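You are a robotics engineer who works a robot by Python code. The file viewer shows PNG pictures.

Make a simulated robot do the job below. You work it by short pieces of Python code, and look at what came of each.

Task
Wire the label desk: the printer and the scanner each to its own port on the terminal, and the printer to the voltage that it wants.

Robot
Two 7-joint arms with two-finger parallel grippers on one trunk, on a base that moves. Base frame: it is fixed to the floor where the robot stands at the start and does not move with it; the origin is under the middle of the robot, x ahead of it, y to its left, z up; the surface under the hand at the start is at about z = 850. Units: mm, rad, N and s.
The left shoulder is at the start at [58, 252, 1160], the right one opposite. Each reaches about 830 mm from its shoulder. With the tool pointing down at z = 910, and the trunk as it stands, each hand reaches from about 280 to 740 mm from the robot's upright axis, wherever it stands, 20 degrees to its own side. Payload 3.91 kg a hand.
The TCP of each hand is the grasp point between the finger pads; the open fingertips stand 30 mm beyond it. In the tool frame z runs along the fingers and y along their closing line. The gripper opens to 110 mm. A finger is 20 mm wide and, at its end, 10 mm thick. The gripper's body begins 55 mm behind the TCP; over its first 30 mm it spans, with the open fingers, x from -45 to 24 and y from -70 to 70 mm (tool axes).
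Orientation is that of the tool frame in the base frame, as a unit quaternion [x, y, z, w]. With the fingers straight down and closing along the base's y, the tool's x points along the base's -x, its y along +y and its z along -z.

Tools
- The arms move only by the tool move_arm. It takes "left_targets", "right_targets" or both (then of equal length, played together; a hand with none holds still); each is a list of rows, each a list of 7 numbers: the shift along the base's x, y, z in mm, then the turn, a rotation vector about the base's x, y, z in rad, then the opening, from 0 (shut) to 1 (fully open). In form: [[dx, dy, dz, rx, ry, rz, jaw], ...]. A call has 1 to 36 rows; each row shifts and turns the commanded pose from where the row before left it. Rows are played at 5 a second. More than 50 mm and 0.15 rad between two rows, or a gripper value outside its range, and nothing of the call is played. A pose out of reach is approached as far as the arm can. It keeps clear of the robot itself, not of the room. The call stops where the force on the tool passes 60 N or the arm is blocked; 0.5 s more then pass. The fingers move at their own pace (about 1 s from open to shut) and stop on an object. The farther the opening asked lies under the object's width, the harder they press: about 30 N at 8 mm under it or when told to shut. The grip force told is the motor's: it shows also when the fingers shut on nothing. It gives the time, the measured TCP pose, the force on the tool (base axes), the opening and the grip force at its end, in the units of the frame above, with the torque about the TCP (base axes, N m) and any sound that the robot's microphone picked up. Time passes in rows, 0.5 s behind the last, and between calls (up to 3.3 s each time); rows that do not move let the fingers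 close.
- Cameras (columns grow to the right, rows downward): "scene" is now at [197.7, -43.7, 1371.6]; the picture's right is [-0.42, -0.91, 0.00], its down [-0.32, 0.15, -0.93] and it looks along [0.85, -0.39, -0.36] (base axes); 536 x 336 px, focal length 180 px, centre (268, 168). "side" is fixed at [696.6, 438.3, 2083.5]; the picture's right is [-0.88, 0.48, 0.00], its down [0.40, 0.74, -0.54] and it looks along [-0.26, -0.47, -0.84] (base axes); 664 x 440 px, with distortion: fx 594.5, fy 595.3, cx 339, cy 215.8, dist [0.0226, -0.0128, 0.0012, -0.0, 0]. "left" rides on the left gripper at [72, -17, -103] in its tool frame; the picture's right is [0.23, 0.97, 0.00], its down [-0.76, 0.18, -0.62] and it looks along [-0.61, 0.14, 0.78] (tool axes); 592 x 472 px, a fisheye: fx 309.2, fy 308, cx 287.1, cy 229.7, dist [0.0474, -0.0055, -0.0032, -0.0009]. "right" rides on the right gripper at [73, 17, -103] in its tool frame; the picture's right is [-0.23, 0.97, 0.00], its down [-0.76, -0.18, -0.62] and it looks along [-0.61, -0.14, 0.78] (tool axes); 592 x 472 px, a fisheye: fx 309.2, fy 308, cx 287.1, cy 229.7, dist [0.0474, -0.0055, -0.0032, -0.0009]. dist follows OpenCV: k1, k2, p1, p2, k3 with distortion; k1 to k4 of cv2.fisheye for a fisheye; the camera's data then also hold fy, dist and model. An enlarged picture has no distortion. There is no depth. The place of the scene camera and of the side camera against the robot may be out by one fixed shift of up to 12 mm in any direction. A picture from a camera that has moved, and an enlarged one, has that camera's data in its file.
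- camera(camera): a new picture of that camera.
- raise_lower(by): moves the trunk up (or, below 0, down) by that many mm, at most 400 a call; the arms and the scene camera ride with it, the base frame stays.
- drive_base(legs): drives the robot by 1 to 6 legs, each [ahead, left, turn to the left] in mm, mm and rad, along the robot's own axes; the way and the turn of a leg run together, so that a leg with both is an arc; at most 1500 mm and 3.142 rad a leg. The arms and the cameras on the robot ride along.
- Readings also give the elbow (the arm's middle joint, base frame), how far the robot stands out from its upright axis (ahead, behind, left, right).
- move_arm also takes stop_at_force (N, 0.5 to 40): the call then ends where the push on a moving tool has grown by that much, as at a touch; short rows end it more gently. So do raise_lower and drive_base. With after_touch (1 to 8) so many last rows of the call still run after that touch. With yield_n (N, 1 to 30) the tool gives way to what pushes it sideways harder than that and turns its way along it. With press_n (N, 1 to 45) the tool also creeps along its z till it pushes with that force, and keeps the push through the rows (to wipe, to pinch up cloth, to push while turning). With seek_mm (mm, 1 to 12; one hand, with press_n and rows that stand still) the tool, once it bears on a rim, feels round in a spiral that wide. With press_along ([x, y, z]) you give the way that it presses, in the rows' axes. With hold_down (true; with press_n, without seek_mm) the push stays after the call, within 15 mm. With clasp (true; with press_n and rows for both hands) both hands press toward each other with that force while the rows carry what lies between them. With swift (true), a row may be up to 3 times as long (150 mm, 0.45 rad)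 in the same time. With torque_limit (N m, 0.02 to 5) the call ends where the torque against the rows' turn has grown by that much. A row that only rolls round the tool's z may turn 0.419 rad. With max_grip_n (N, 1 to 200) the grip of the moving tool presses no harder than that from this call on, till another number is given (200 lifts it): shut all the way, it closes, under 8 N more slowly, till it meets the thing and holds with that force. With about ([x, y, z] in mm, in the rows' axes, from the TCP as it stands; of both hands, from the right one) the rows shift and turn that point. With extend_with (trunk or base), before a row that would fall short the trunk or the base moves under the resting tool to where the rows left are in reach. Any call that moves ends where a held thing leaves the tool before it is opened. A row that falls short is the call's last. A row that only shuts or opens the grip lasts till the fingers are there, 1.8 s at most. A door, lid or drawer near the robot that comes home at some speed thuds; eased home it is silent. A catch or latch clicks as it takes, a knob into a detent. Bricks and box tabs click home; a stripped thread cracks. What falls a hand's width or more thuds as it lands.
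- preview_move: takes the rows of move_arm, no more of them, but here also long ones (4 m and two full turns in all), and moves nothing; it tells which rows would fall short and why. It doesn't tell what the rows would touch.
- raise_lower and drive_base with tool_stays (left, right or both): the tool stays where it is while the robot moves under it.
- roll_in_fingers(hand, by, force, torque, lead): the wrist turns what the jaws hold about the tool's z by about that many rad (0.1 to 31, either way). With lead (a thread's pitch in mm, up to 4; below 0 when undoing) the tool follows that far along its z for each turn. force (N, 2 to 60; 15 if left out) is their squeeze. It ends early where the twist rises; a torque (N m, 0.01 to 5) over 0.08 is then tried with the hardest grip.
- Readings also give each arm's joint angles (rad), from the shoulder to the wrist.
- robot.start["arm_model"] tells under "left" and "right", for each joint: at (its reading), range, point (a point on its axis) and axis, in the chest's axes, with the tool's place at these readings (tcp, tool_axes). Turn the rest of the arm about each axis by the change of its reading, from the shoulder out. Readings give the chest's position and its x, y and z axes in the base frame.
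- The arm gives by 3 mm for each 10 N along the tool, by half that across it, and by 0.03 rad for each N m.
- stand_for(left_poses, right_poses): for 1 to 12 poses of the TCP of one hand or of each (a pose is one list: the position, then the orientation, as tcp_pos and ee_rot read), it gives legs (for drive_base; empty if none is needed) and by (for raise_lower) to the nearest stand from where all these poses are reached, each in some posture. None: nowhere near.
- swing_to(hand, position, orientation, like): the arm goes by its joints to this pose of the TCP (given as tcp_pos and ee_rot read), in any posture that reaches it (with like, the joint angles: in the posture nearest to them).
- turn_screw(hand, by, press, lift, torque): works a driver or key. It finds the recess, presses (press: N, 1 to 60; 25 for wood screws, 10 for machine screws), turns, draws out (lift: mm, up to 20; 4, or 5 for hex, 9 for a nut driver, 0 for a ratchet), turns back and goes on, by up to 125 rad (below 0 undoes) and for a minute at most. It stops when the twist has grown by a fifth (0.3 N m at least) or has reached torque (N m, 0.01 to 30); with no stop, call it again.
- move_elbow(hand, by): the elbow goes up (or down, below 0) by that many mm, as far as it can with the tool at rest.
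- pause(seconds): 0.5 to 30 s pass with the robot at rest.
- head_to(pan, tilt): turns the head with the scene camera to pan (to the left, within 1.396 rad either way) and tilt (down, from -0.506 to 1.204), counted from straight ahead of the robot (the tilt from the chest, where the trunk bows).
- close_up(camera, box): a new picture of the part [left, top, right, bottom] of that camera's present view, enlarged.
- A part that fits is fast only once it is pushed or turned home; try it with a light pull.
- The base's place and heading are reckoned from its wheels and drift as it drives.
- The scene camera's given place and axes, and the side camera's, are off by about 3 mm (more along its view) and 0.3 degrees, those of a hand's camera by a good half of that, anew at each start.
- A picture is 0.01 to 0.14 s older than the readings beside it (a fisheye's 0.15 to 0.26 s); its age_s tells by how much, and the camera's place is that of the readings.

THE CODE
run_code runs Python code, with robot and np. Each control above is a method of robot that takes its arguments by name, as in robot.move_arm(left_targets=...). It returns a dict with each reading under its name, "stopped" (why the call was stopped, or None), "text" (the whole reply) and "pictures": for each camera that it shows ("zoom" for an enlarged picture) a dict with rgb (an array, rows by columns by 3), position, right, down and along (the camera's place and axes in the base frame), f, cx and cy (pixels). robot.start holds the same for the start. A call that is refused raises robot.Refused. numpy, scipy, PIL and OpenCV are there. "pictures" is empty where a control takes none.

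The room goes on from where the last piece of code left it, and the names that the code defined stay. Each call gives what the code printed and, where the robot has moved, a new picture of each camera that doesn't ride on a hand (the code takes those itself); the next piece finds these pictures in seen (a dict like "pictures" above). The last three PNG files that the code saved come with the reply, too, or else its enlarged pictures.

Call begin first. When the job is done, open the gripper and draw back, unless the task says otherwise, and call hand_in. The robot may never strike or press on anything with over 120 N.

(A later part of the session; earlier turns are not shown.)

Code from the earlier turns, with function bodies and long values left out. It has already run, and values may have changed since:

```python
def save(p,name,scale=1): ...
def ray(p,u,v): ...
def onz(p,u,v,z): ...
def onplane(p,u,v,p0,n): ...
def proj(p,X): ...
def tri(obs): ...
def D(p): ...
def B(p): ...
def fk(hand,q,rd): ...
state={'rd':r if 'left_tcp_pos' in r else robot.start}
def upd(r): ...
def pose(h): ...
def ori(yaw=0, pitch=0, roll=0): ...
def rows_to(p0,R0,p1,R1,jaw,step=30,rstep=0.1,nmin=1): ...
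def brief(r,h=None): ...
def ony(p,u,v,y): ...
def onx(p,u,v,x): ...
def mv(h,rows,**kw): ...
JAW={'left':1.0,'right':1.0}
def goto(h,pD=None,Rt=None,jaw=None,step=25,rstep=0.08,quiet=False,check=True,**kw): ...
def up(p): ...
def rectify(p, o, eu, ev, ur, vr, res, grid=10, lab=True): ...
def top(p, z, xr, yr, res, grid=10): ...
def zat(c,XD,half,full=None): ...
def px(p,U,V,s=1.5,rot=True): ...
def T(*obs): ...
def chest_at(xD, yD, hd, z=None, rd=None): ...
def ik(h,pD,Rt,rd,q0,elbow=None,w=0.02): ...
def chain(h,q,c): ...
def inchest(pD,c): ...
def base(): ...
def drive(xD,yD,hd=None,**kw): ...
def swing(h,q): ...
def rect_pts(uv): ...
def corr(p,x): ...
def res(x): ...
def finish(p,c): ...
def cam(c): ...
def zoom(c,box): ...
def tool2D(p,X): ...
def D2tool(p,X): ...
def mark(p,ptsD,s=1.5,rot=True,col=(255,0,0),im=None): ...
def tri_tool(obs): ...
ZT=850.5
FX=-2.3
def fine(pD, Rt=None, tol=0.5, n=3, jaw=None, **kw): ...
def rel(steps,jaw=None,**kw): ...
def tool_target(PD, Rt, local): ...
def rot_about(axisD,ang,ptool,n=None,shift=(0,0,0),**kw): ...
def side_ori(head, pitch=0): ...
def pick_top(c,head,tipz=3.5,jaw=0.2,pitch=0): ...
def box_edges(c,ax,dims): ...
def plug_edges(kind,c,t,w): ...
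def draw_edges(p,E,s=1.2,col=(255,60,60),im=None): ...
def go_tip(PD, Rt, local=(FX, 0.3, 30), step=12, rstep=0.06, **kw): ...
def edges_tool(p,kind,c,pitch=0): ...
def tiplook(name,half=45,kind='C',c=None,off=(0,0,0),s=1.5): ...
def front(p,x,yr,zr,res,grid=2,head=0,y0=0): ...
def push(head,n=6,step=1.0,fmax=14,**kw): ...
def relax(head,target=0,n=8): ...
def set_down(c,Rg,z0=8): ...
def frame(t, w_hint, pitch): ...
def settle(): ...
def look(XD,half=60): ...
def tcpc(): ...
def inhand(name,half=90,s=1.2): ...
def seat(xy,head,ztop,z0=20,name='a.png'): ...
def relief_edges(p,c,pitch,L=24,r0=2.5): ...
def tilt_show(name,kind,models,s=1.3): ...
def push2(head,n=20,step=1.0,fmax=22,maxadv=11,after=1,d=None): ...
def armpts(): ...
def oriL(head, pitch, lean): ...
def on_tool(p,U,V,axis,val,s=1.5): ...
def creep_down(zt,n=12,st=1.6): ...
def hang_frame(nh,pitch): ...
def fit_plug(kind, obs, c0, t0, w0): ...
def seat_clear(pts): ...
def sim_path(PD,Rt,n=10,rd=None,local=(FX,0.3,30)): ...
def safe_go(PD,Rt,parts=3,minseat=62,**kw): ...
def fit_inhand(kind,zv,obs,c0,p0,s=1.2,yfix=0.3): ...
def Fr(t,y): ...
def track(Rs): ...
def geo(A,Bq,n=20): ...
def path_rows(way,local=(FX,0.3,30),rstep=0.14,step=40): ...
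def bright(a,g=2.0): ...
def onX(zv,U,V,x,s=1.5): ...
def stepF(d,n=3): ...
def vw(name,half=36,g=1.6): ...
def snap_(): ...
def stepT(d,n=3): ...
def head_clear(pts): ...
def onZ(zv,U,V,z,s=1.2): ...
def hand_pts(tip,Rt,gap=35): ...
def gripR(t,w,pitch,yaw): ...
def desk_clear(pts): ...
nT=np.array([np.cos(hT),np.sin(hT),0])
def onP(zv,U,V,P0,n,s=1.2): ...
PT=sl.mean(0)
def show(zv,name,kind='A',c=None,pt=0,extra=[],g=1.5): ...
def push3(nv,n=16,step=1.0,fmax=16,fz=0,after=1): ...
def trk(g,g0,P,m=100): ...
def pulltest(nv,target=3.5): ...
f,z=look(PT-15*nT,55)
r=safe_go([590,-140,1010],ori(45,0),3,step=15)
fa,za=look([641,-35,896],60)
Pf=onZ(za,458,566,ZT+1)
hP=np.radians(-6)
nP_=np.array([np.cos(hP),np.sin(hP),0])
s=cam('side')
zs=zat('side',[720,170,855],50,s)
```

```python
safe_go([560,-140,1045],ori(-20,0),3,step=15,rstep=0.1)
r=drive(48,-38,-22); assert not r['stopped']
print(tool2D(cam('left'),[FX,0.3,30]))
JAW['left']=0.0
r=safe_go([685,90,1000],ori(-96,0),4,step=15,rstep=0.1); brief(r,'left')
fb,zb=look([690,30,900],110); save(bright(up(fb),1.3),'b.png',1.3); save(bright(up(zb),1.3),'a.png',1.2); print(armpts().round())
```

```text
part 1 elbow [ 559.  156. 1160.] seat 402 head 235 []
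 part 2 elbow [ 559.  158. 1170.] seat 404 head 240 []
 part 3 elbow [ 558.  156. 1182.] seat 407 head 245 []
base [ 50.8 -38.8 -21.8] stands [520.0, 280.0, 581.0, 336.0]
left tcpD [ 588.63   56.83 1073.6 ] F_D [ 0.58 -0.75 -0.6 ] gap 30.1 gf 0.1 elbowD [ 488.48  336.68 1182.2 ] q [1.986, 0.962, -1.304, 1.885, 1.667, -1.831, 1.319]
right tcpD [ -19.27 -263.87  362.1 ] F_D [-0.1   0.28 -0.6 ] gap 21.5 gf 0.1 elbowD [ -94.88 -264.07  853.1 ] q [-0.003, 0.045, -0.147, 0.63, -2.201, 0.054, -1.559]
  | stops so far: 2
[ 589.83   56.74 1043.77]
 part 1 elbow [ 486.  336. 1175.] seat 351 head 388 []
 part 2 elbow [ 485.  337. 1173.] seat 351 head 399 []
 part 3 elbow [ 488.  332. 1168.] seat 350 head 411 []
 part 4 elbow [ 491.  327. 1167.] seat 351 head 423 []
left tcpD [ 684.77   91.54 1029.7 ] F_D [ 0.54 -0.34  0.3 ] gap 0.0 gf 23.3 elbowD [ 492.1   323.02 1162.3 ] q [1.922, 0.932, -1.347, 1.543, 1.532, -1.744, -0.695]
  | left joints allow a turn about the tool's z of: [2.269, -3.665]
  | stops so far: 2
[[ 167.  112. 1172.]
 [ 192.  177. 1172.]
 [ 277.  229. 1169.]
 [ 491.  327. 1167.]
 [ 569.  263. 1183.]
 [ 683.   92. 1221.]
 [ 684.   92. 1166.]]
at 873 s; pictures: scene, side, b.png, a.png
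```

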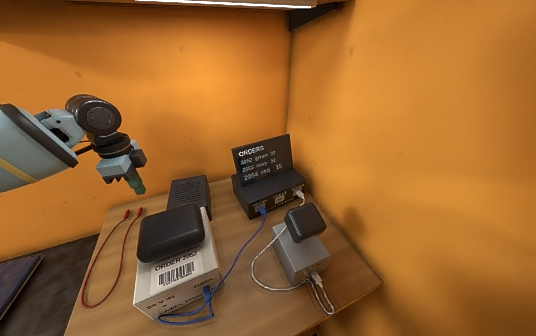

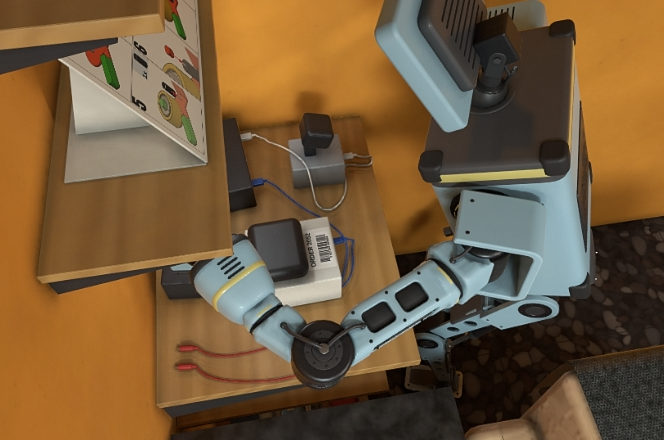

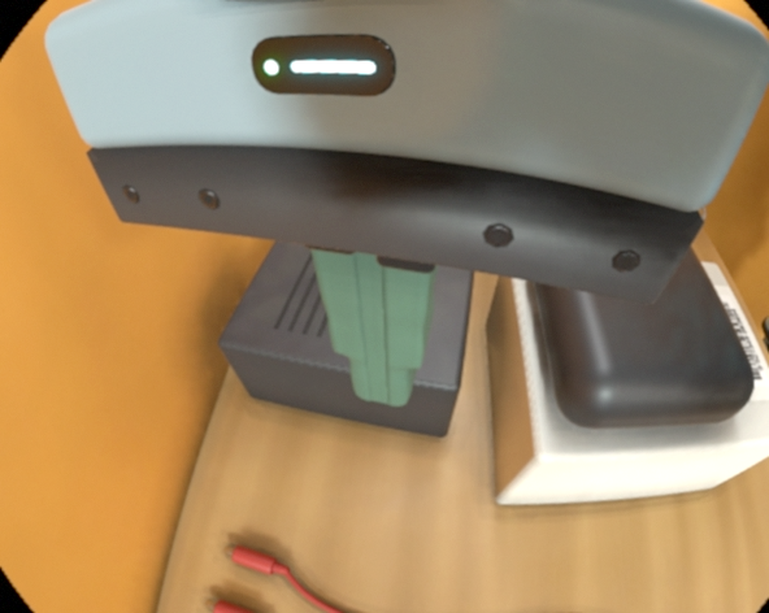

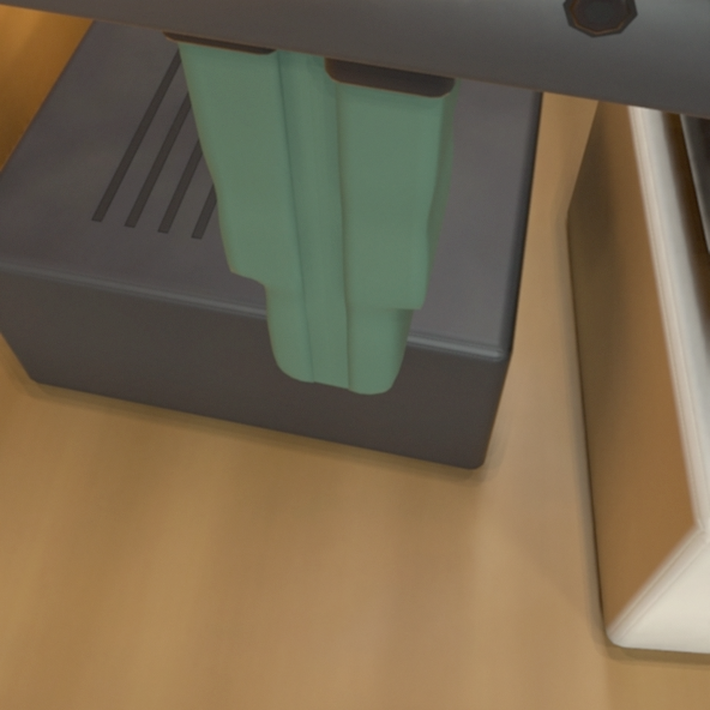

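```python
PSfl=onZ(zb,482,467,ZT+1); PSrl=onZ(zb,33,380,ZT+1); print('PS FL',PSfl,'RL',PSrl,np.degrees(np.arctan2(*(PSrl-PSfl)[1::-1])),np.linalg.norm(PSrl-PSfl))
print('top FL',onZ(zb,510,355,923),'printer rear-left foot',onZ(zb,610,643,ZT+1),'rear right foot',onZ(zb,567,220,ZT+1),'rear-left top',onZ(zb,702,525,951))
print('lid rear',onZ(fb,560,400,975,1.3),onZ(fb,535,290,975,1.3),'wall',onZ(fb,225,375,ZT,1.3),onZ(fb,165,580,ZT,1.3))
print('red plug',onZ(fb,234,553,ZT+6,1.3),onZ(fb,273,567,ZT+6,1.3))
```

```text
PS FL [645.77  49.04 851.5 ] RL [804.21  35.63 851.5 ] -4.838242376597967 159.00470340421253
top FL [645.39  46.24 923.  ] printer rear-left foot [606.76  97.67 851.5 ] rear right foot [615.31 -57.1  851.5 ] rear-left top [608.75  96.56 951.  ]
lid rear [603.29  77.75 975.  ] [608.96   9.08 975.  ] wall [834.37  19.25 850.5 ] [829.43 192.8  850.5 ]
red plug [780.21 158.89 856.5 ] [751.22 161.93 856.5 ]
at 873 s; pictures: none, as the robot has not moved
```

```python
Rp=oriL(-92,0,5)
go_tip([682,72,900],Rp,step=10); go_tip([682,66,878],Rp,step=5,stop_at_force=4)
r=rel([[0,-1.5,0]]*12,stop_at_force=2.5); f=cam('left'); p0=tool2D(f,[FX,0.3,30]); print('touch',p0,r['stopped'] is not None)
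for i in range(4):
    r=rel([[0,-2,0]]*4,stop_at_force=22); f=cam('left'); print(tool2D(f,[FX,0.3,30]),D(r['left_wrist_force']),r['stopped'],[l for l in r['text'].split('\n') if 'heard' in l or 'leant' in l])
    if r['stopped']: break
save(bright(up(f),1.2),'b.png',1.3)
```

```text
touch [681.21  60.34 879.75] True
[681.09  58.71 879.92] [-0.9  9.1  2.7] None []
[681.19  49.51 881.6 ] [-2.38  9.12  0.9 ] None []
[681.39  42.1  880.06] [-2.69 11.87  3.6 ] None []
[681.43  33.71 879.67] [-4.02  8.66  3.2 ] None []
at 883 s; pictures: scene, side, b.png
```

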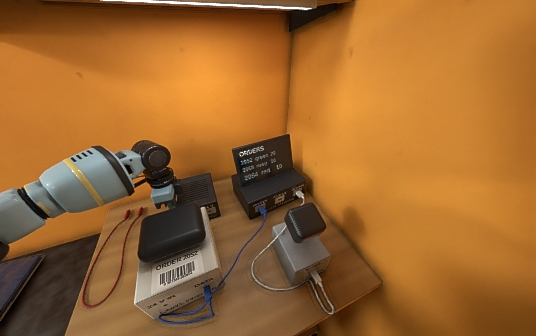

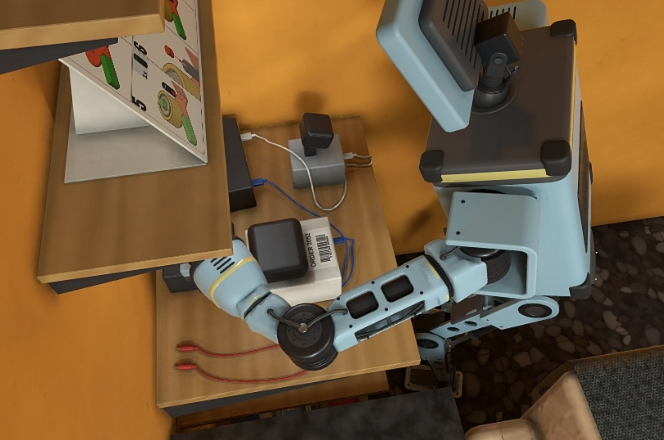

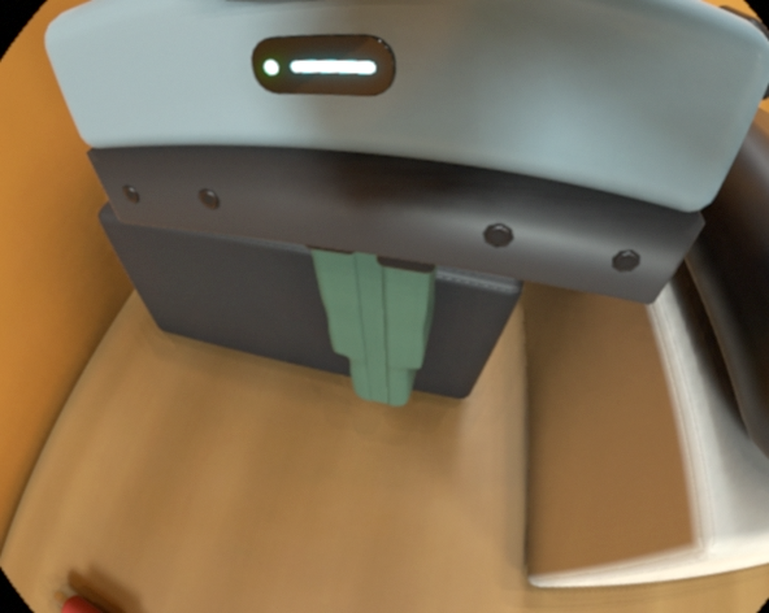

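```python
def ps_pose(FL,RL):
    h=np.arctan2(*(RL-FL)[1::-1]); ex=np.array([np.cos(h),np.sin(h),0]); ey=np.array([-np.sin(h),np.cos(h),0])
    c=(FL+RL)/2-55*ey; jack=c-80*ex-27*ey
    print('heading',np.degrees(h).round(1),'centre',c.round(1),'jack',jack.round(1),'len',np.linalg.norm(RL-FL).round(),'RR',(c+80*ex-55*ey).round()); return c,h,jack
c0PS,h0PS,_=ps_pose(PSfl,PSrl)
c1,h1,j1=ps_pose(onZ(f,467,398,ZT+1,1.3),onZ(f,160,329,ZT+1,1.3)); print('moved',np.linalg.norm(c1-c0PS).round(1),np.degrees(h1-h0PS).round(1))
```

```text
heading -4.8 centre [720.4 -12.5 851.5] jack [638.4 -32.6 851.5] len 159.0 RR [795. -74. 852.]
heading 0.3 centre [723.9 -34.3 851.5] jack [644.  -61.8 851.5] len 160.0 RR [804. -89. 852.]
moved 22.1 5.2
at 883 s; pictures: none, as the robot has not moved
```

```python
rel([[0,4,0]]*3)
Rp=oriL(-88,0,14)
go_tip([661,42,882],Rp,step=4,rstep=0.04,stop_at_force=4)
r=rel([[0,-1.5,0]]*12,stop_at_force=2.5); f=cam('left'); p0=tool2D(f,[FX,0.3,30]); print('touch',p0,r['stopped'] is not None)
for i in range(3):
    r=rel([[0,-1.8,0]]*4,stop_at_force=22); f=cam('left'); print(tool2D(f,[FX,0.3,30]),D(r['left_wrist_force']),r['stopped'],[l for l in r['text'].split('\n') if 'heard' in l or 'leant' in l])
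    if r['stopped']: break
rel([[0,5,0]]*3); go_tip([685,60,960],oriL(-88,0,5),step=10)
f,z=look([700,20,880],110); save(bright(up(f),1.2),'b.png',1.3)
```

```text
touch [660.44  33.75 883.6 ] True
[659.49  29.19 883.75] [-2.51  8.87  1.4 ] None []
[659.99  22.84 883.38] [-3.4  10.25  4.2 ] None []
[659.17  14.97 884.46] [-2.04  9.34  2.  ] None []
at 895 s; pictures: scene, side, b.png
```

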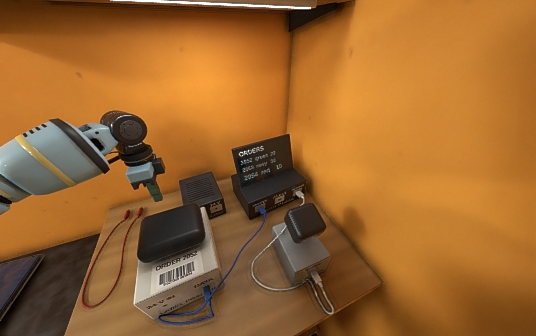

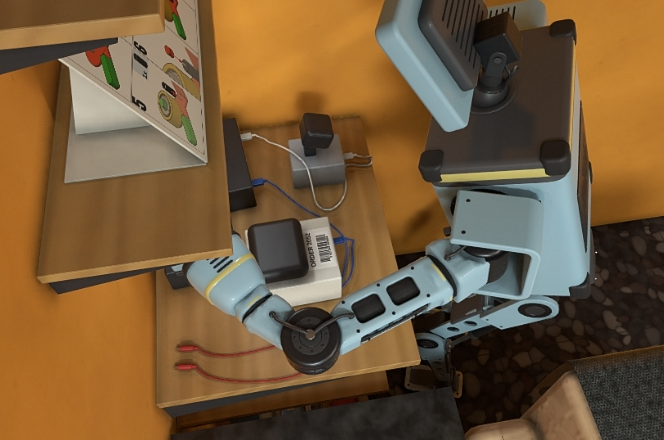

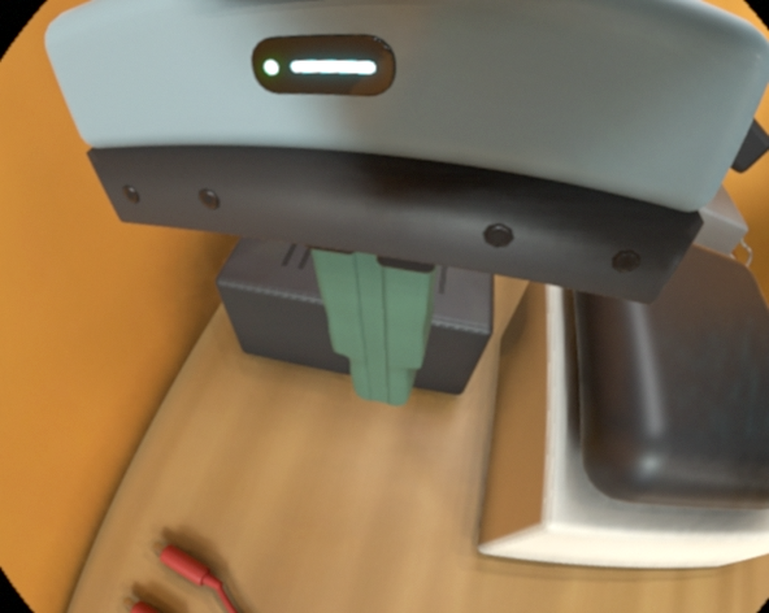

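```python
c1,h1,j1=ps_pose(onZ(f,461,393,ZT+1,1.3),onZ(f,243,351,ZT+1,1.3)); print('moved',np.linalg.norm(c1-c0PS).round(1),np.degrees(h1-h0PS).round(1))
sc=cam('scene'); zs=zat('scene',[645,-70,896],30,sc); save(bright(zs['rgb'],1.5),'c.png',1.3)
JAW['left']=0.25
r=safe_go([745,165,950],ori(0,0),4,step=15,rstep=0.1); brief(r,'left')
fr_,zr=look([765,175,856],70); save(up(zr),'a.png',1.2); save(up(fr_),'b.png',1.3)
```

```text
heading 5.9 centre [722.5 -50.3 851.5] jack [645.7 -85.4 851.5] len 159.0 RR [808. -97. 852.]
moved 37.9 10.8
 part 1 elbow [ 495.  311. 1146.] seat 348 head 423 []
 part 2 elbow [ 492.  320. 1149.] seat 348 head 449 []
 part 3 elbow [ 487.  328. 1146.] seat 346 head 470 []
 part 4 elbow [ 484.  334. 1145.] seat 345 head 472 []
left tcpD [741.84 165.94 981.8 ] F_D [-0.    0.32  0.5 ] gap 28.4 gf 0.1 elbowD [ 486.68  332.36 1145.3 ] q [1.801, 0.953, -1.29, 1.276, 1.433, -1.677, 0.681]
  | left joints allow a turn about the tool's z of: [3.665, -2.269]
  | stops so far: 2
at 900 s; pictures: scene, side, c.png, a.png, b.png
```

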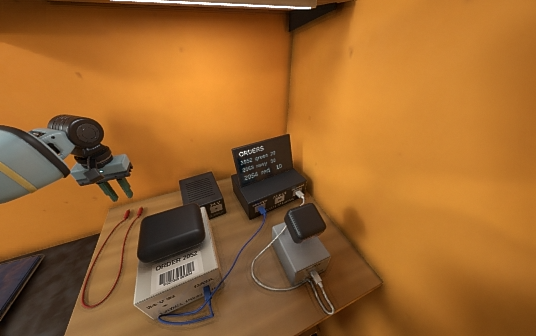

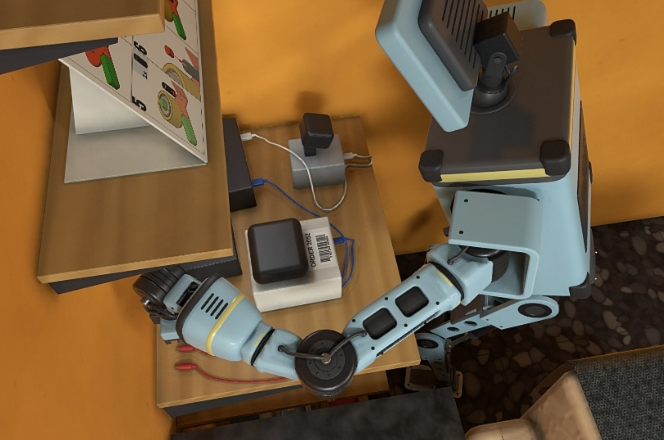

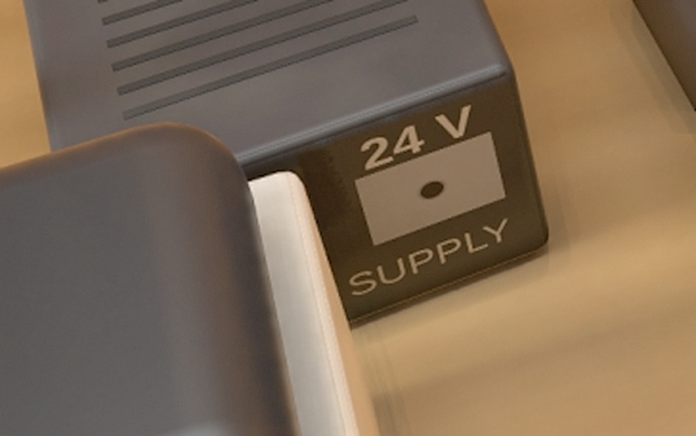

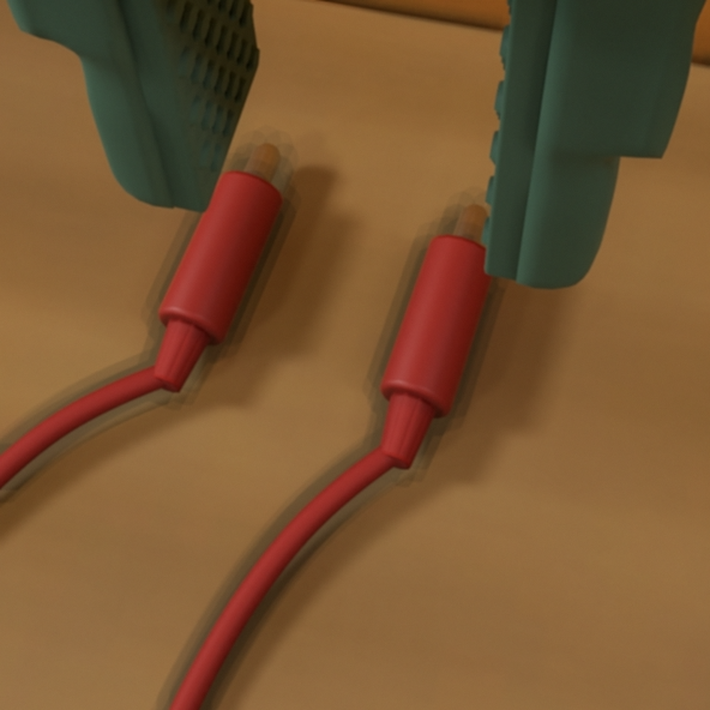

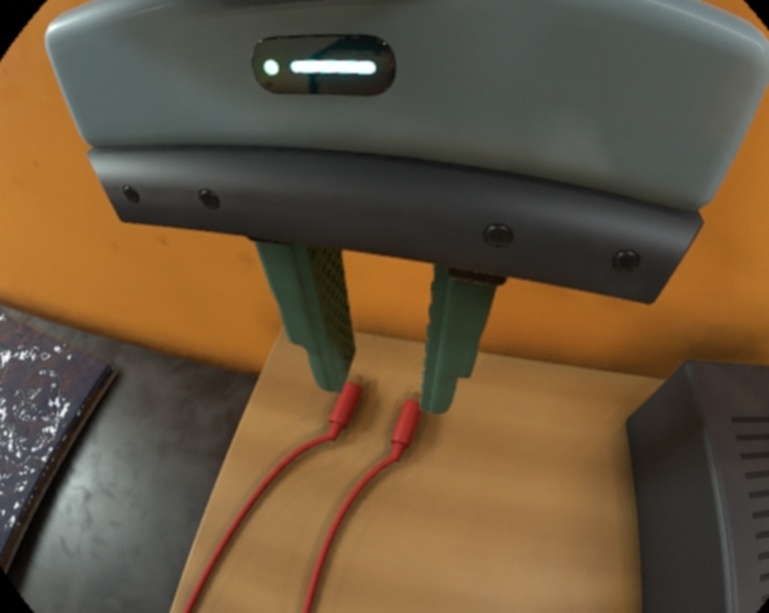

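```python
for nm,pts in (('right',[(477,212),(460,250),(414,400),(398,459)]),('left',[(267,151),(250,187),(190,326),(168,381)])):
    P=np.array([onZ(zr,U,V,ZT+6) for U,V in pts]); print(nm,P.round(1).tolist(),np.degrees(np.arctan2(*(P[0]-P[3])[1::-1])).round(1),np.linalg.norm(np.diff(P,axis=0),axis=1).round(1))
    if nm=='right': cR=(P[1]+P[2])/2; hR=np.degrees(np.arctan2(*(P[0]-P[3])[1::-1]))
print('dia',np.linalg.norm(onZ(zr,402,322,ZT+6)-onZ(zr,466,341,ZT+6)))
Rg=ori(hR,0); JAW['left']=0.23
go_tip([cR[0]-3,cR[1],885],Rg,step=10)
f,z=look(cR,50); save(up(z),'a.png',1.2); print(D2tool(f,cR))
```

```text
right [[790.5, 158.9, 856.5], [782.4, 160.5, 856.5], [754.1, 162.8, 856.5], [744.1, 163.3, 856.5]] -5.3 [ 8.2 28.4 10. ]
left [[794.3, 199.7, 856.5], [786.3, 200.7, 856.5], [758.3, 203.2, 856.5], [748.3, 203.8, 856.5]] -5.1 [ 8.  28.1 10.1]
dia 11.46889267329148
[-3.4   1.5  59.85]
at 903 s; pictures: scene, side, a.png
```

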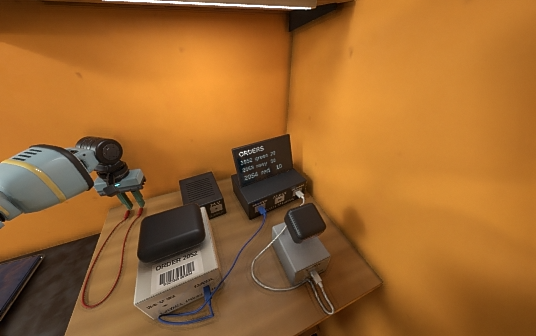

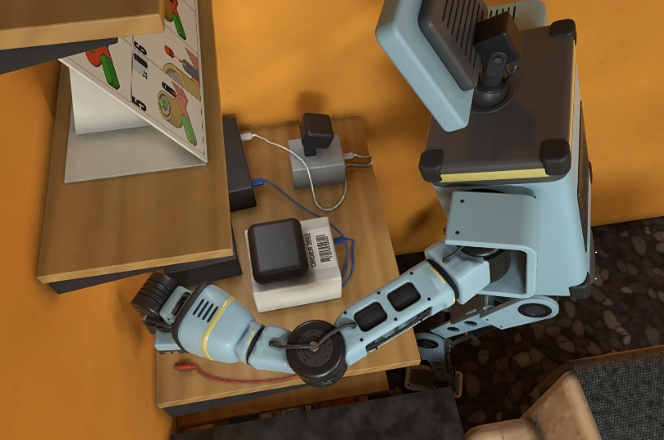

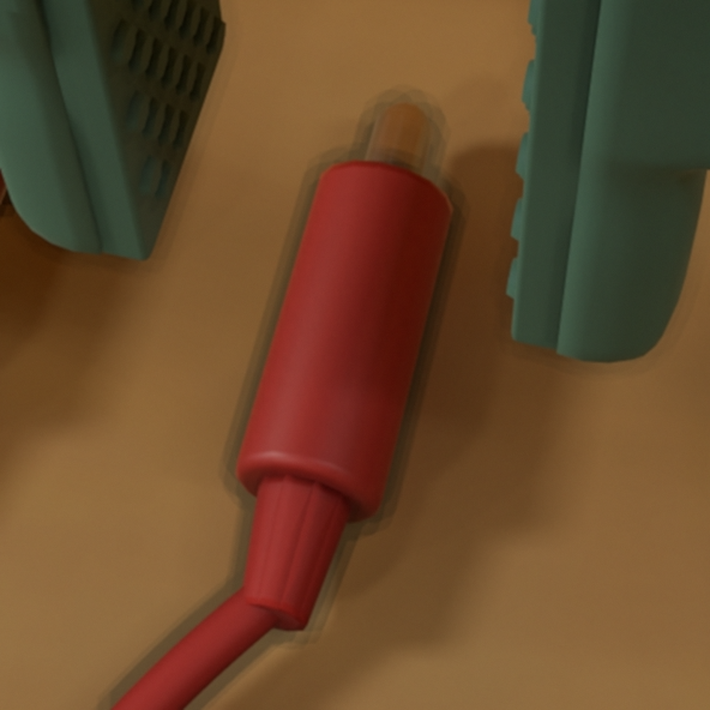

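```python
P=np.array([onZ(z,U,V,ZT+5.8) for U,V in [(405,116),(386,196),(307,490),(276,612)]]); print(P.round(1),np.degrees(np.arctan2(*(P[0]-P[3])[1::-1])))
c_=D2tool(z,(P[1]+P[2])/2); print(c_)
xT=D(Rg.apply([1,0,0])); yT=D(Rg.apply([0,1,0]))
rel([list((xT*(c_[0]+6.0)+yT*(c_[1]-0.4))/2+[0,0,-10])]*2)
r=rel([[0,0,-1.5]]*14,stop_at_force=2); f=cam('left'); print(r['stopped'] is not None,tool2D(f,[FX,0.3,30]),D(r['left_wrist_force']))
rel([[0,0,0.4]]); r=rel([[0,0,0]],jaw=0.15); r=rel([[0,0,0]],jaw=0.0); r=rel([[0,0,0]]*2); brief(r,'left')
f,zh0=inhand('a.png',60)
rel([[0,0,4]]*5); f,zh=inhand('b.png',60)
```

```text
[[790.9 160.3 856.3]
 [782.2 161.  856.3]
 [754.1 163.8 856.3]
 [743.9 164.7 856.3]] -5.345100780363381
[-3.22  2.22 60.05]
True [763.16 163.37 850.71] [-0.29  0.54  0.2 ]
left tcpD [761.63 163.1  880.5 ] F_D [ 0.32 -0.31 -0.3 ] gap 10.9 gf 29.9 elbowD [ 492.13  307.8  1104.  ] q [1.662, 0.86, -1.339, 1.091, 1.395, -1.471, 0.499]
  | left joints allow a turn about the tool's z of: [3.491, -2.443]
  | stops so far: 2
at 911 s; pictures: scene, side, a.png, b.png
```

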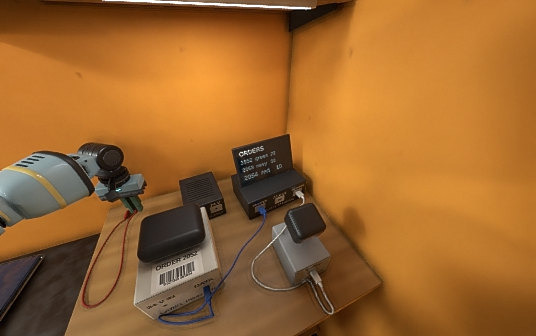

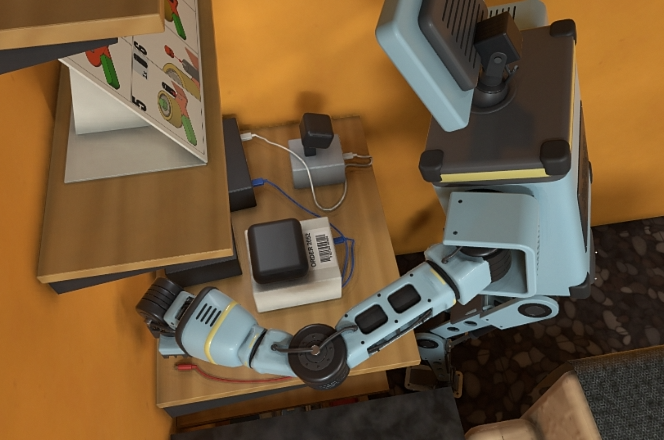

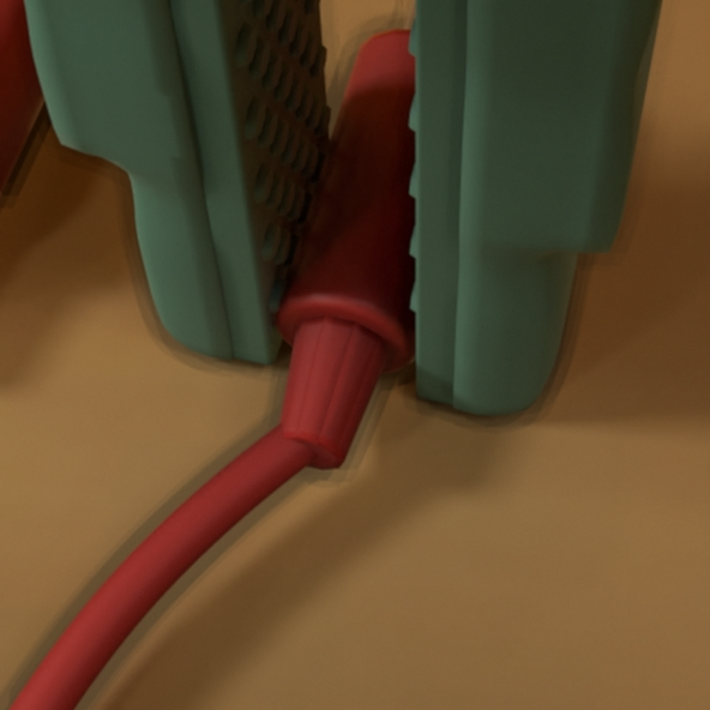

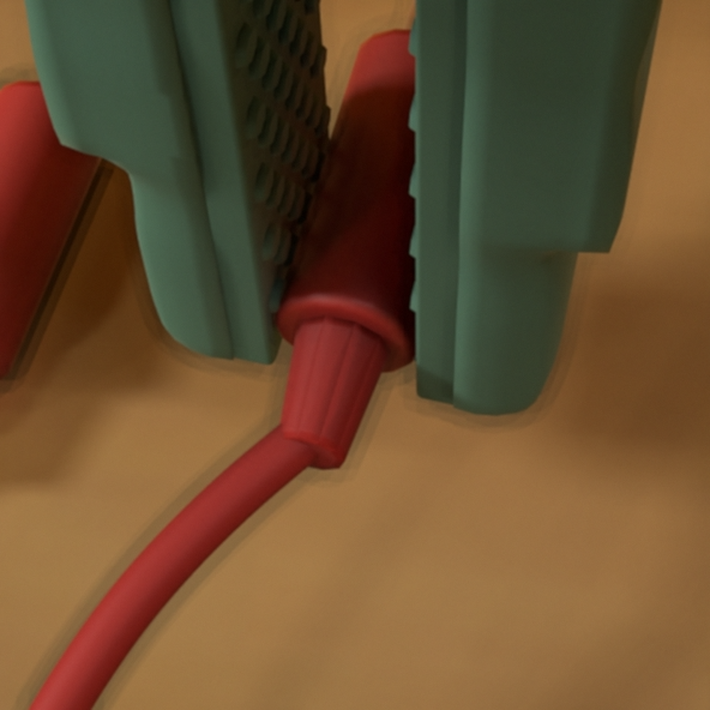

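```python
P=np.array([D2tool(zh0,onZ(zh0,U,V,tool2D(zh0,[0,0,24.3])[2])) for U,V in [(347,333),(313,451)]]); print(P.round(2))
cR_=np.array([P[0,0]-14.1,0.4,24.3]); TIP=cR_+[-23,0,0]; print(TIP)
safe_go([735,160,930],ori(-20,0),1,step=12)
safe_go([660,125,950],ori(-85,0),2,step=12,rstep=0.09)
r=safe_go([650,0,950],ori(-90,0),2,step=10); print(D(r['left_wrist_force']))
r=safe_go([648,-115,950],ori(-90,0),2,step=10); print(D(r['left_wrist_force']))
f=cam('left'); save(up(f),'a.png',1.3)
```

```text
[[ 6.48  0.34 24.31]
 [17.23  0.49 24.33]]
[-30.62   0.4   24.3 ]
 part 1 elbow [ 481.  338. 1136.] seat 342 head 472 []
 part 1 elbow [ 471.  356. 1141.] seat 341 head 451 []
 part 2 elbow [ 465.  364. 1145.] seat 341 head 423 []
 part 1 elbow [ 489.  323. 1140.] seat 345 head 368 []
 part 2 elbow [ 508.  274. 1138.] seat 351 head 316 []
[ 0.45 -0.69 -0.7 ]
 part 1 elbow [ 520.  221. 1137.] seat 357 head 276 []
 part 2 elbow [ 523.  169. 1141.] seat 364 head 243 []
[0.31 0.32 0.7 ]
at 923 s; pictures: scene, side, a.png
```

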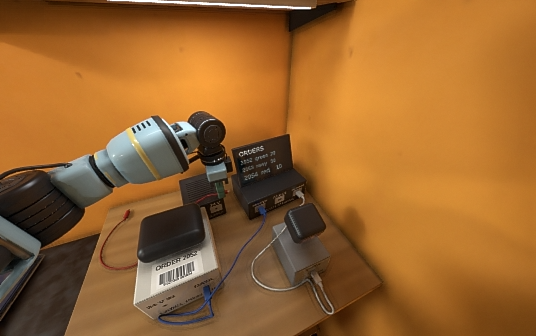

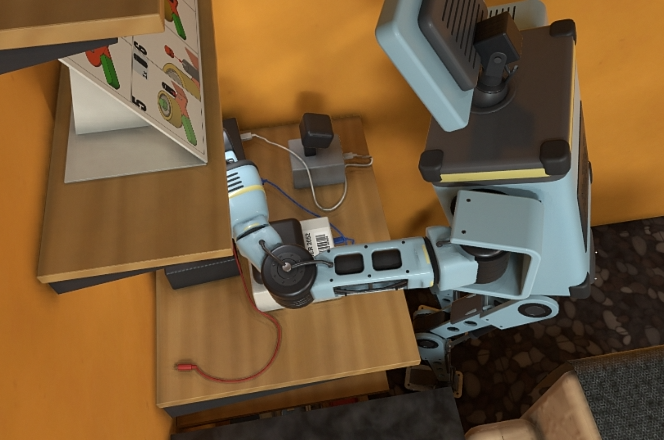

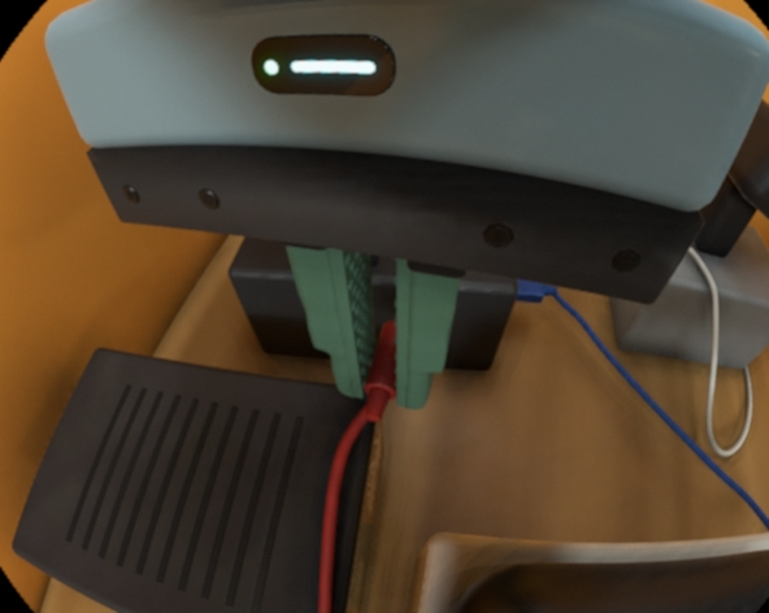

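```python
Rs=ori(6,0,20)
safe_go([605,-130,948],ori(-40,0,5),2,step=10,rstep=0.08)
safe_go([585,-125,935],Rs,2,step=10,rstep=0.08)
J=np.array([646,-85,896.])
f1,zj1=look(J,50); save(bright(up(zj1),1.5),'a.png',1.2); save(bright(up(f1),1.2),'b.png',1.3); print(armpts().round())
```

```text
part 1 elbow [ 523.  166. 1135.] seat 363 head 213 []
 part 2 elbow [ 522.  155. 1133.] seat 363 head 189 []
 part 1 elbow [ 521.  128. 1153.] seat 371 head 164 []
 part 2 elbow [ 517.   98. 1171.] seat 380 head 150 []
[[ 166.  112. 1173.]
 [ 192.  177. 1173.]
 [ 291.  162. 1174.]
 [ 517.   98. 1172.]
 [ 561.    6. 1163.]
 [ 591. -200. 1142.]
 [ 589. -181. 1090.]]
at 930 s; pictures: scene, side, a.png, b.png
```

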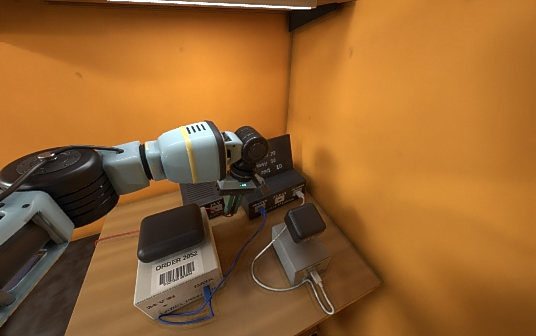

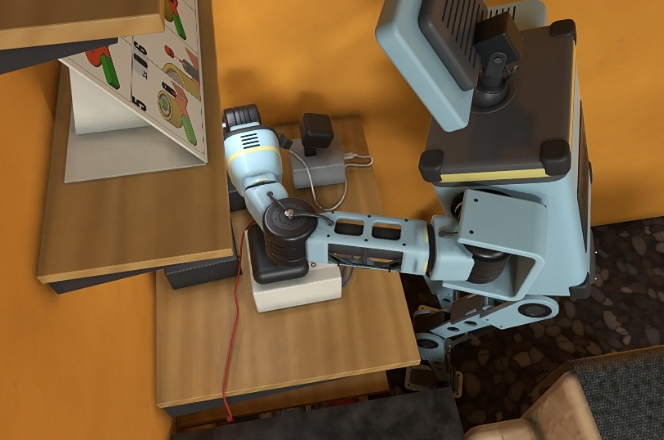

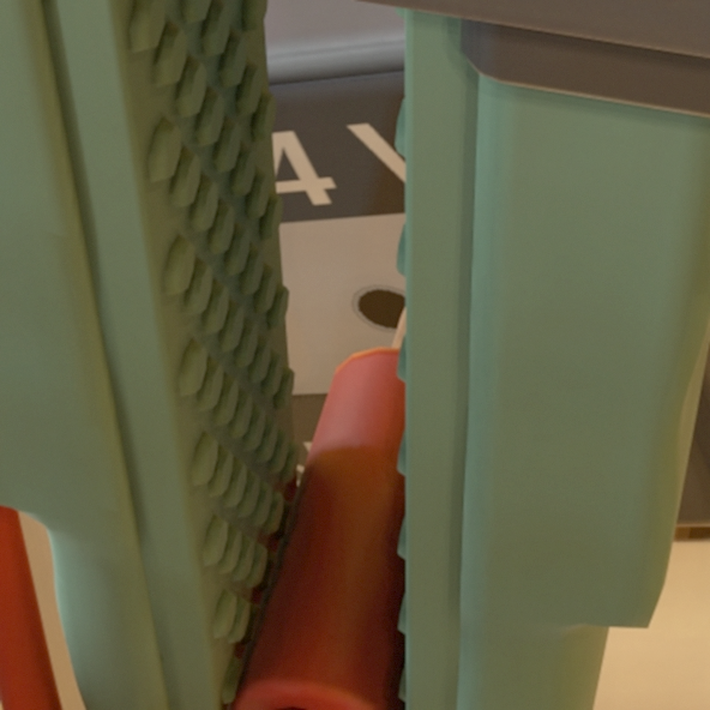

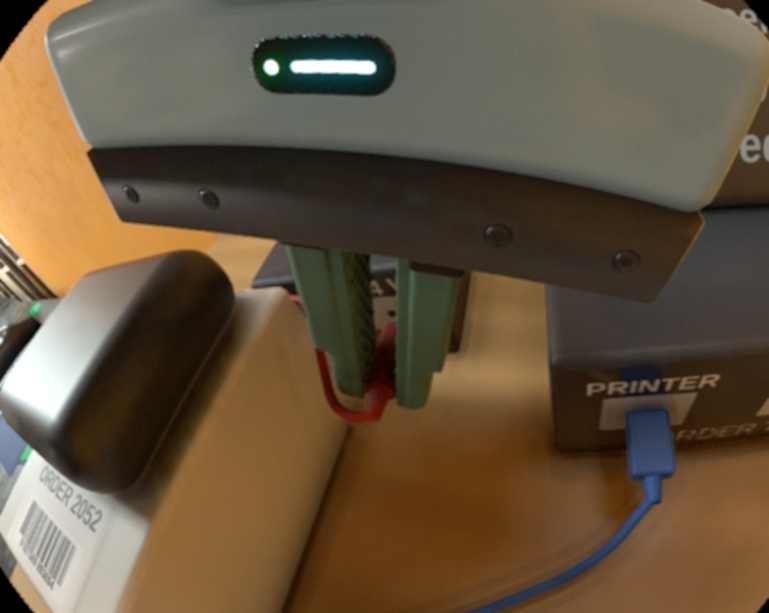

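```python
s=cam('side'); zs=zat('side',[635,250,800],45,s); save(bright(zs['rgb'],1.4),'c.png',1.3)
hJ=np.radians(6); nJ=np.array([np.cos(hJ),np.sin(hJ),0])
go_tip(J-25*nJ+[0,-12,6],Rs,local=TIP,step=5,stop_at_force=4); brief(state['rd'],'left')
f2,zj2=look(J,50); save(bright(up(zj2),1.5),'a.png',1.2); save(bright(up(f2),1.2),'b.png',1.3); print(head_clear(armpts()))
```

```text
left tcpD [ 589.32 -114.38  925.1 ] F_D [ 0.13 -0.06 -0.8 ] gap 10.9 gf 29.7 elbowD [ 519.56  115.   1156.8 ] q [1.929, 0.286, -1.721, 1.321, 1.553, -1.747, 1.522]
  | left joints allow a turn about the tool's z of: [4.538, -1.396]
  | stops so far: 2
144
at 936 s; pictures: scene, side, c.png, a.png, b.png
```

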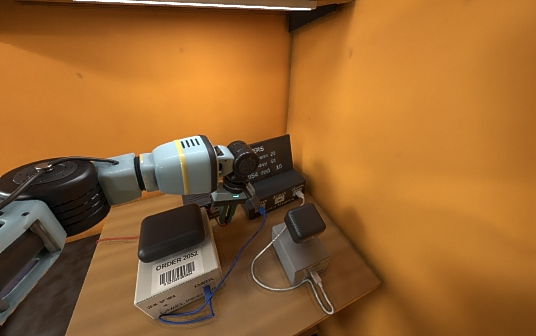

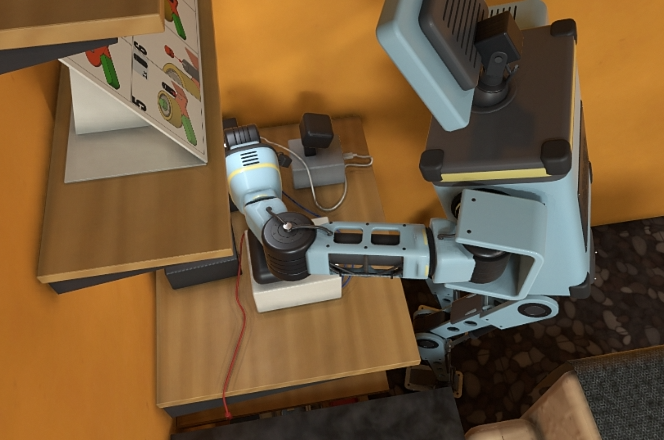

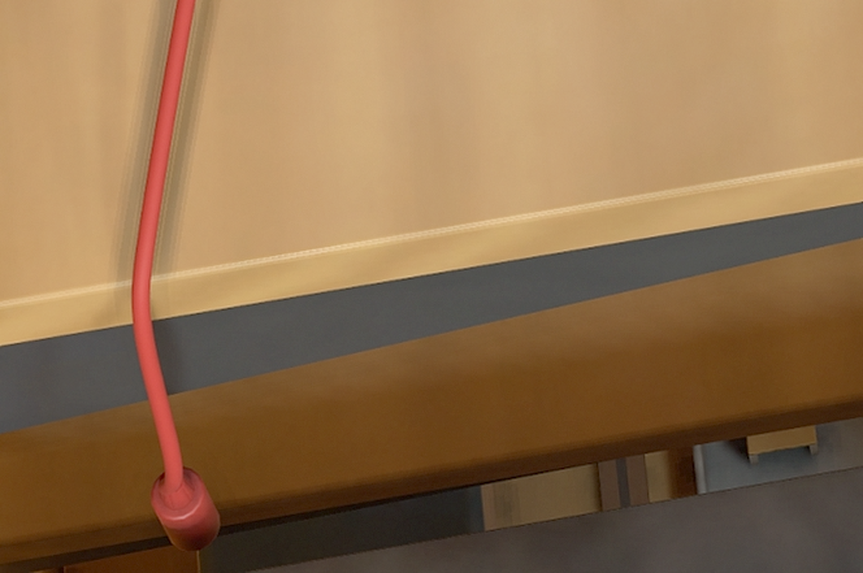

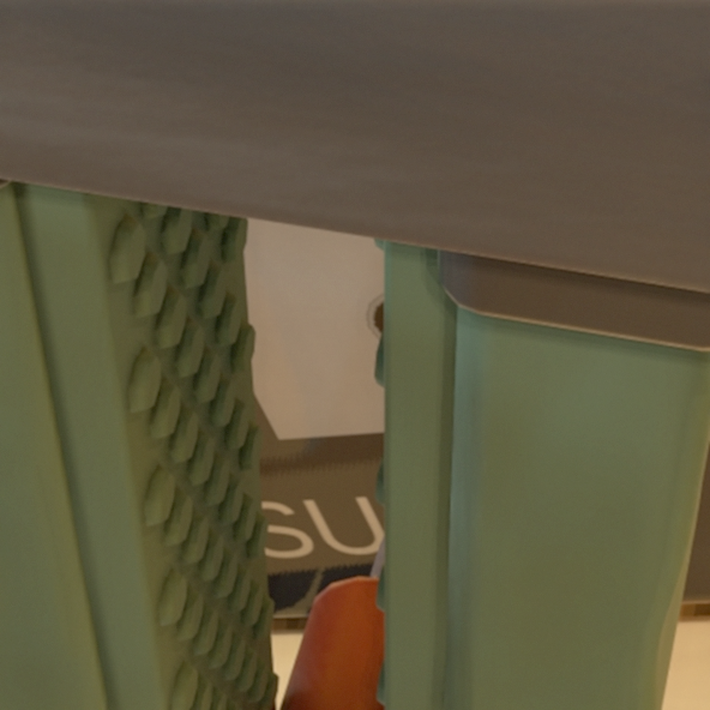

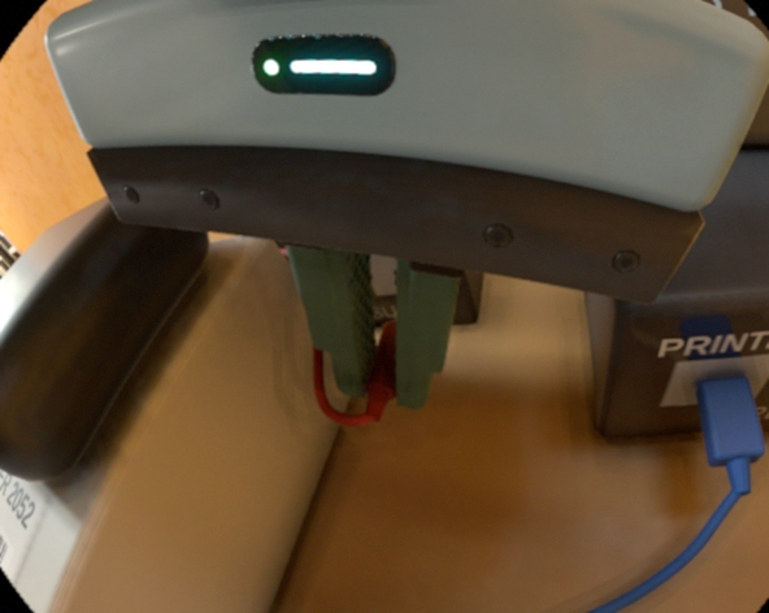

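```python
print('left edge',T(px(zj1,357,306,1.2),px(zj2,374,319,1.2)))
a,b=onZ(zj2,285,625,ZT+1),onZ(zj2,700,611,ZT+1); print(a,b,np.degrees(np.arctan2(b[0]-a[0],a[1]-b[1])))
go_tip(J-25*nJ+[0,-24,12],Rs,local=TIP,step=5,stop_at_force=4)
f3,zj3=look(J,50); save(bright(up(zj3),1.5),'a.png',1.2)
go_tip(J-38*nJ+[0,0,28],Rs,local=TIP,step=5,stop_at_force=4)
f4,zj4=look(J,50); save(bright(up(zj4),1.5),'b.png',1.2)
```

```text
left edge (array([656.26, -80.38, 890.76]), [0.89, 0.89])
[648.1  -58.48 851.5 ] [ 652.77 -105.73  851.5 ] 5.643916835599276
at 941 s; pictures: scene, side, a.png, b.png
```

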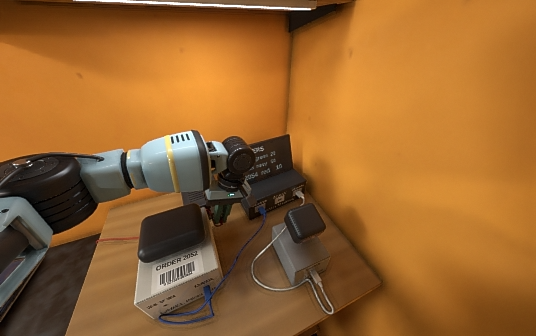

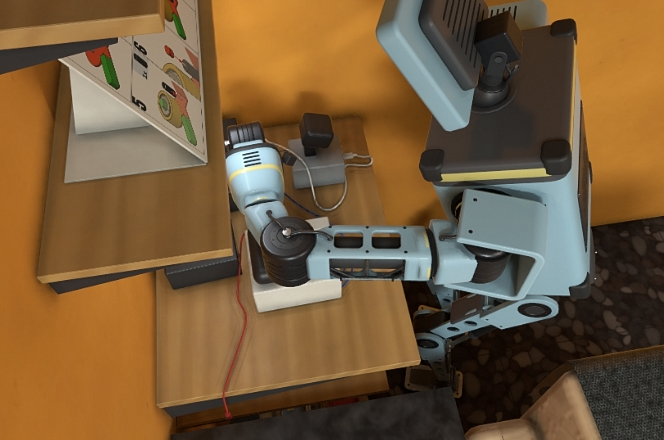

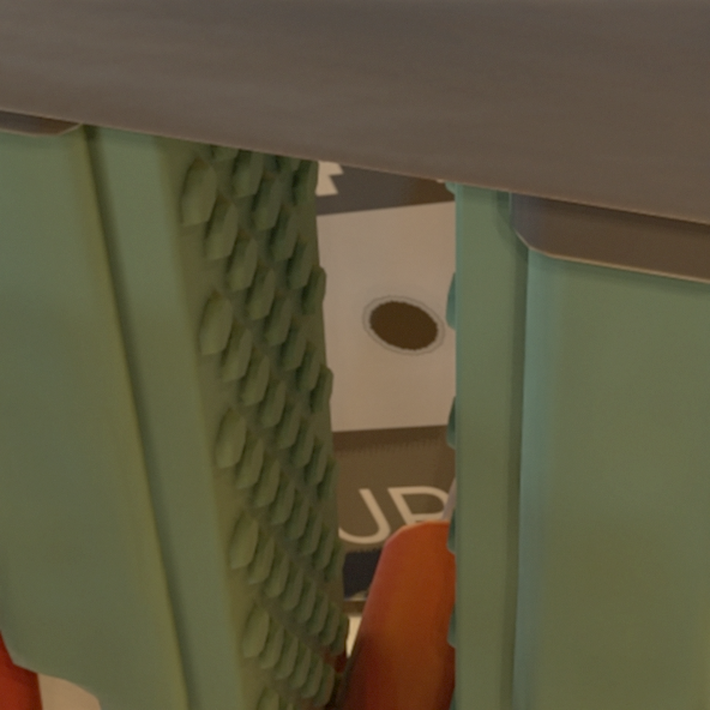

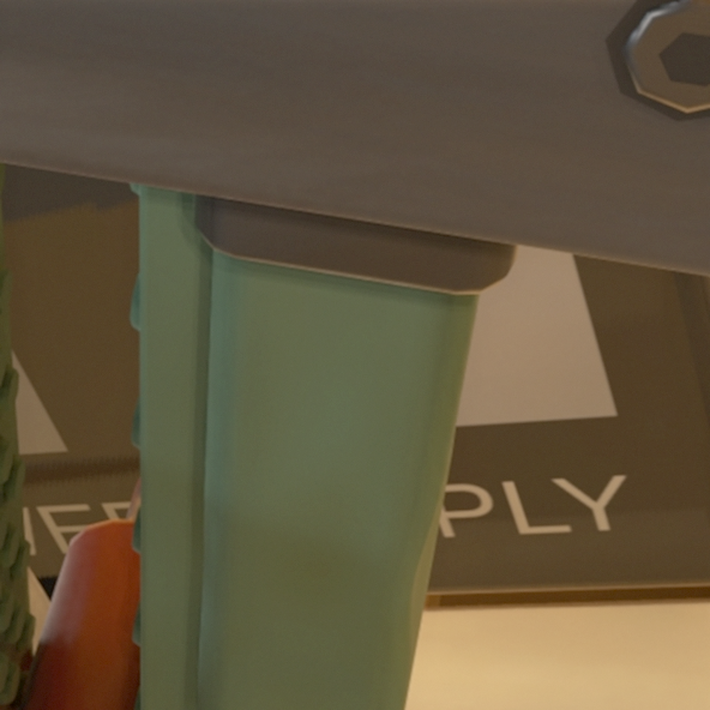

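```python
hJ=np.radians(5.7); nJ=np.array([np.cos(hJ),np.sin(hJ),0]); lJ=np.array([-nJ[1],nJ[0],0]); P0=np.array([650.2,-82,0])
J=onP(zj3,403,325,P0,nJ); print('jack',J,onP(zj1,388,308,P0,nJ),'dia',np.linalg.norm(onP(zj3,369,320,P0,nJ)-onP(zj3,438,330,P0,nJ)))
print('plate BL',onP(zj2,279,439,P0,nJ),'BR',onP(zj4,617,415,P0,nJ),'top',onP(zj3,400,207,P0,nJ),'bottom',onP(zj3,400,427,P0,nJ))
Rs=ori(5.7,0,20); yT=D(Rs.apply([0,1,0])); zT=D(Rs.apply([0,0,1]))
off=-4*yT+6*zT
go_tip(J-22*nJ+off*0.5,Rs,local=TIP,step=5,stop_at_force=4)
go_tip(J-7*nJ+off,Rs,local=TIP,step=4,stop_at_force=3)
r=rel([list(nJ*0.8)]*16,stop_at_force=2); print(r['stopped']); r=rel([[0,0,0]]*3)
f=cam('left'); tipD=tool2D(f,TIP); print(tipD,(tipD-J)@nJ,D(r['left_mean force']))
zD=zat('left',tipD,36,f); save(bright(up(zD),1.5),'a.png',1.5)
```

```text
jack [650.8  -88.03 895.21] [650.78 -87.83 897.3 ] dia 6.7227502189561426
plate BL [648.97 -69.71 881.21] BR [ 652.77 -107.72  880.02] top [651.32 -93.18 909.67] bottom [650.24 -82.44 881.2 ]
stopped in row 10 (left hand): the force on the tool changed by as much as was asked; the commanded pose now lies on the row's line, as far along as the tool got
[649.84 -88.96 888.62] -1.0499096163888593 [-0.31 -0.33  0.15]
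at 951 s; pictures: scene, side, a.png
```

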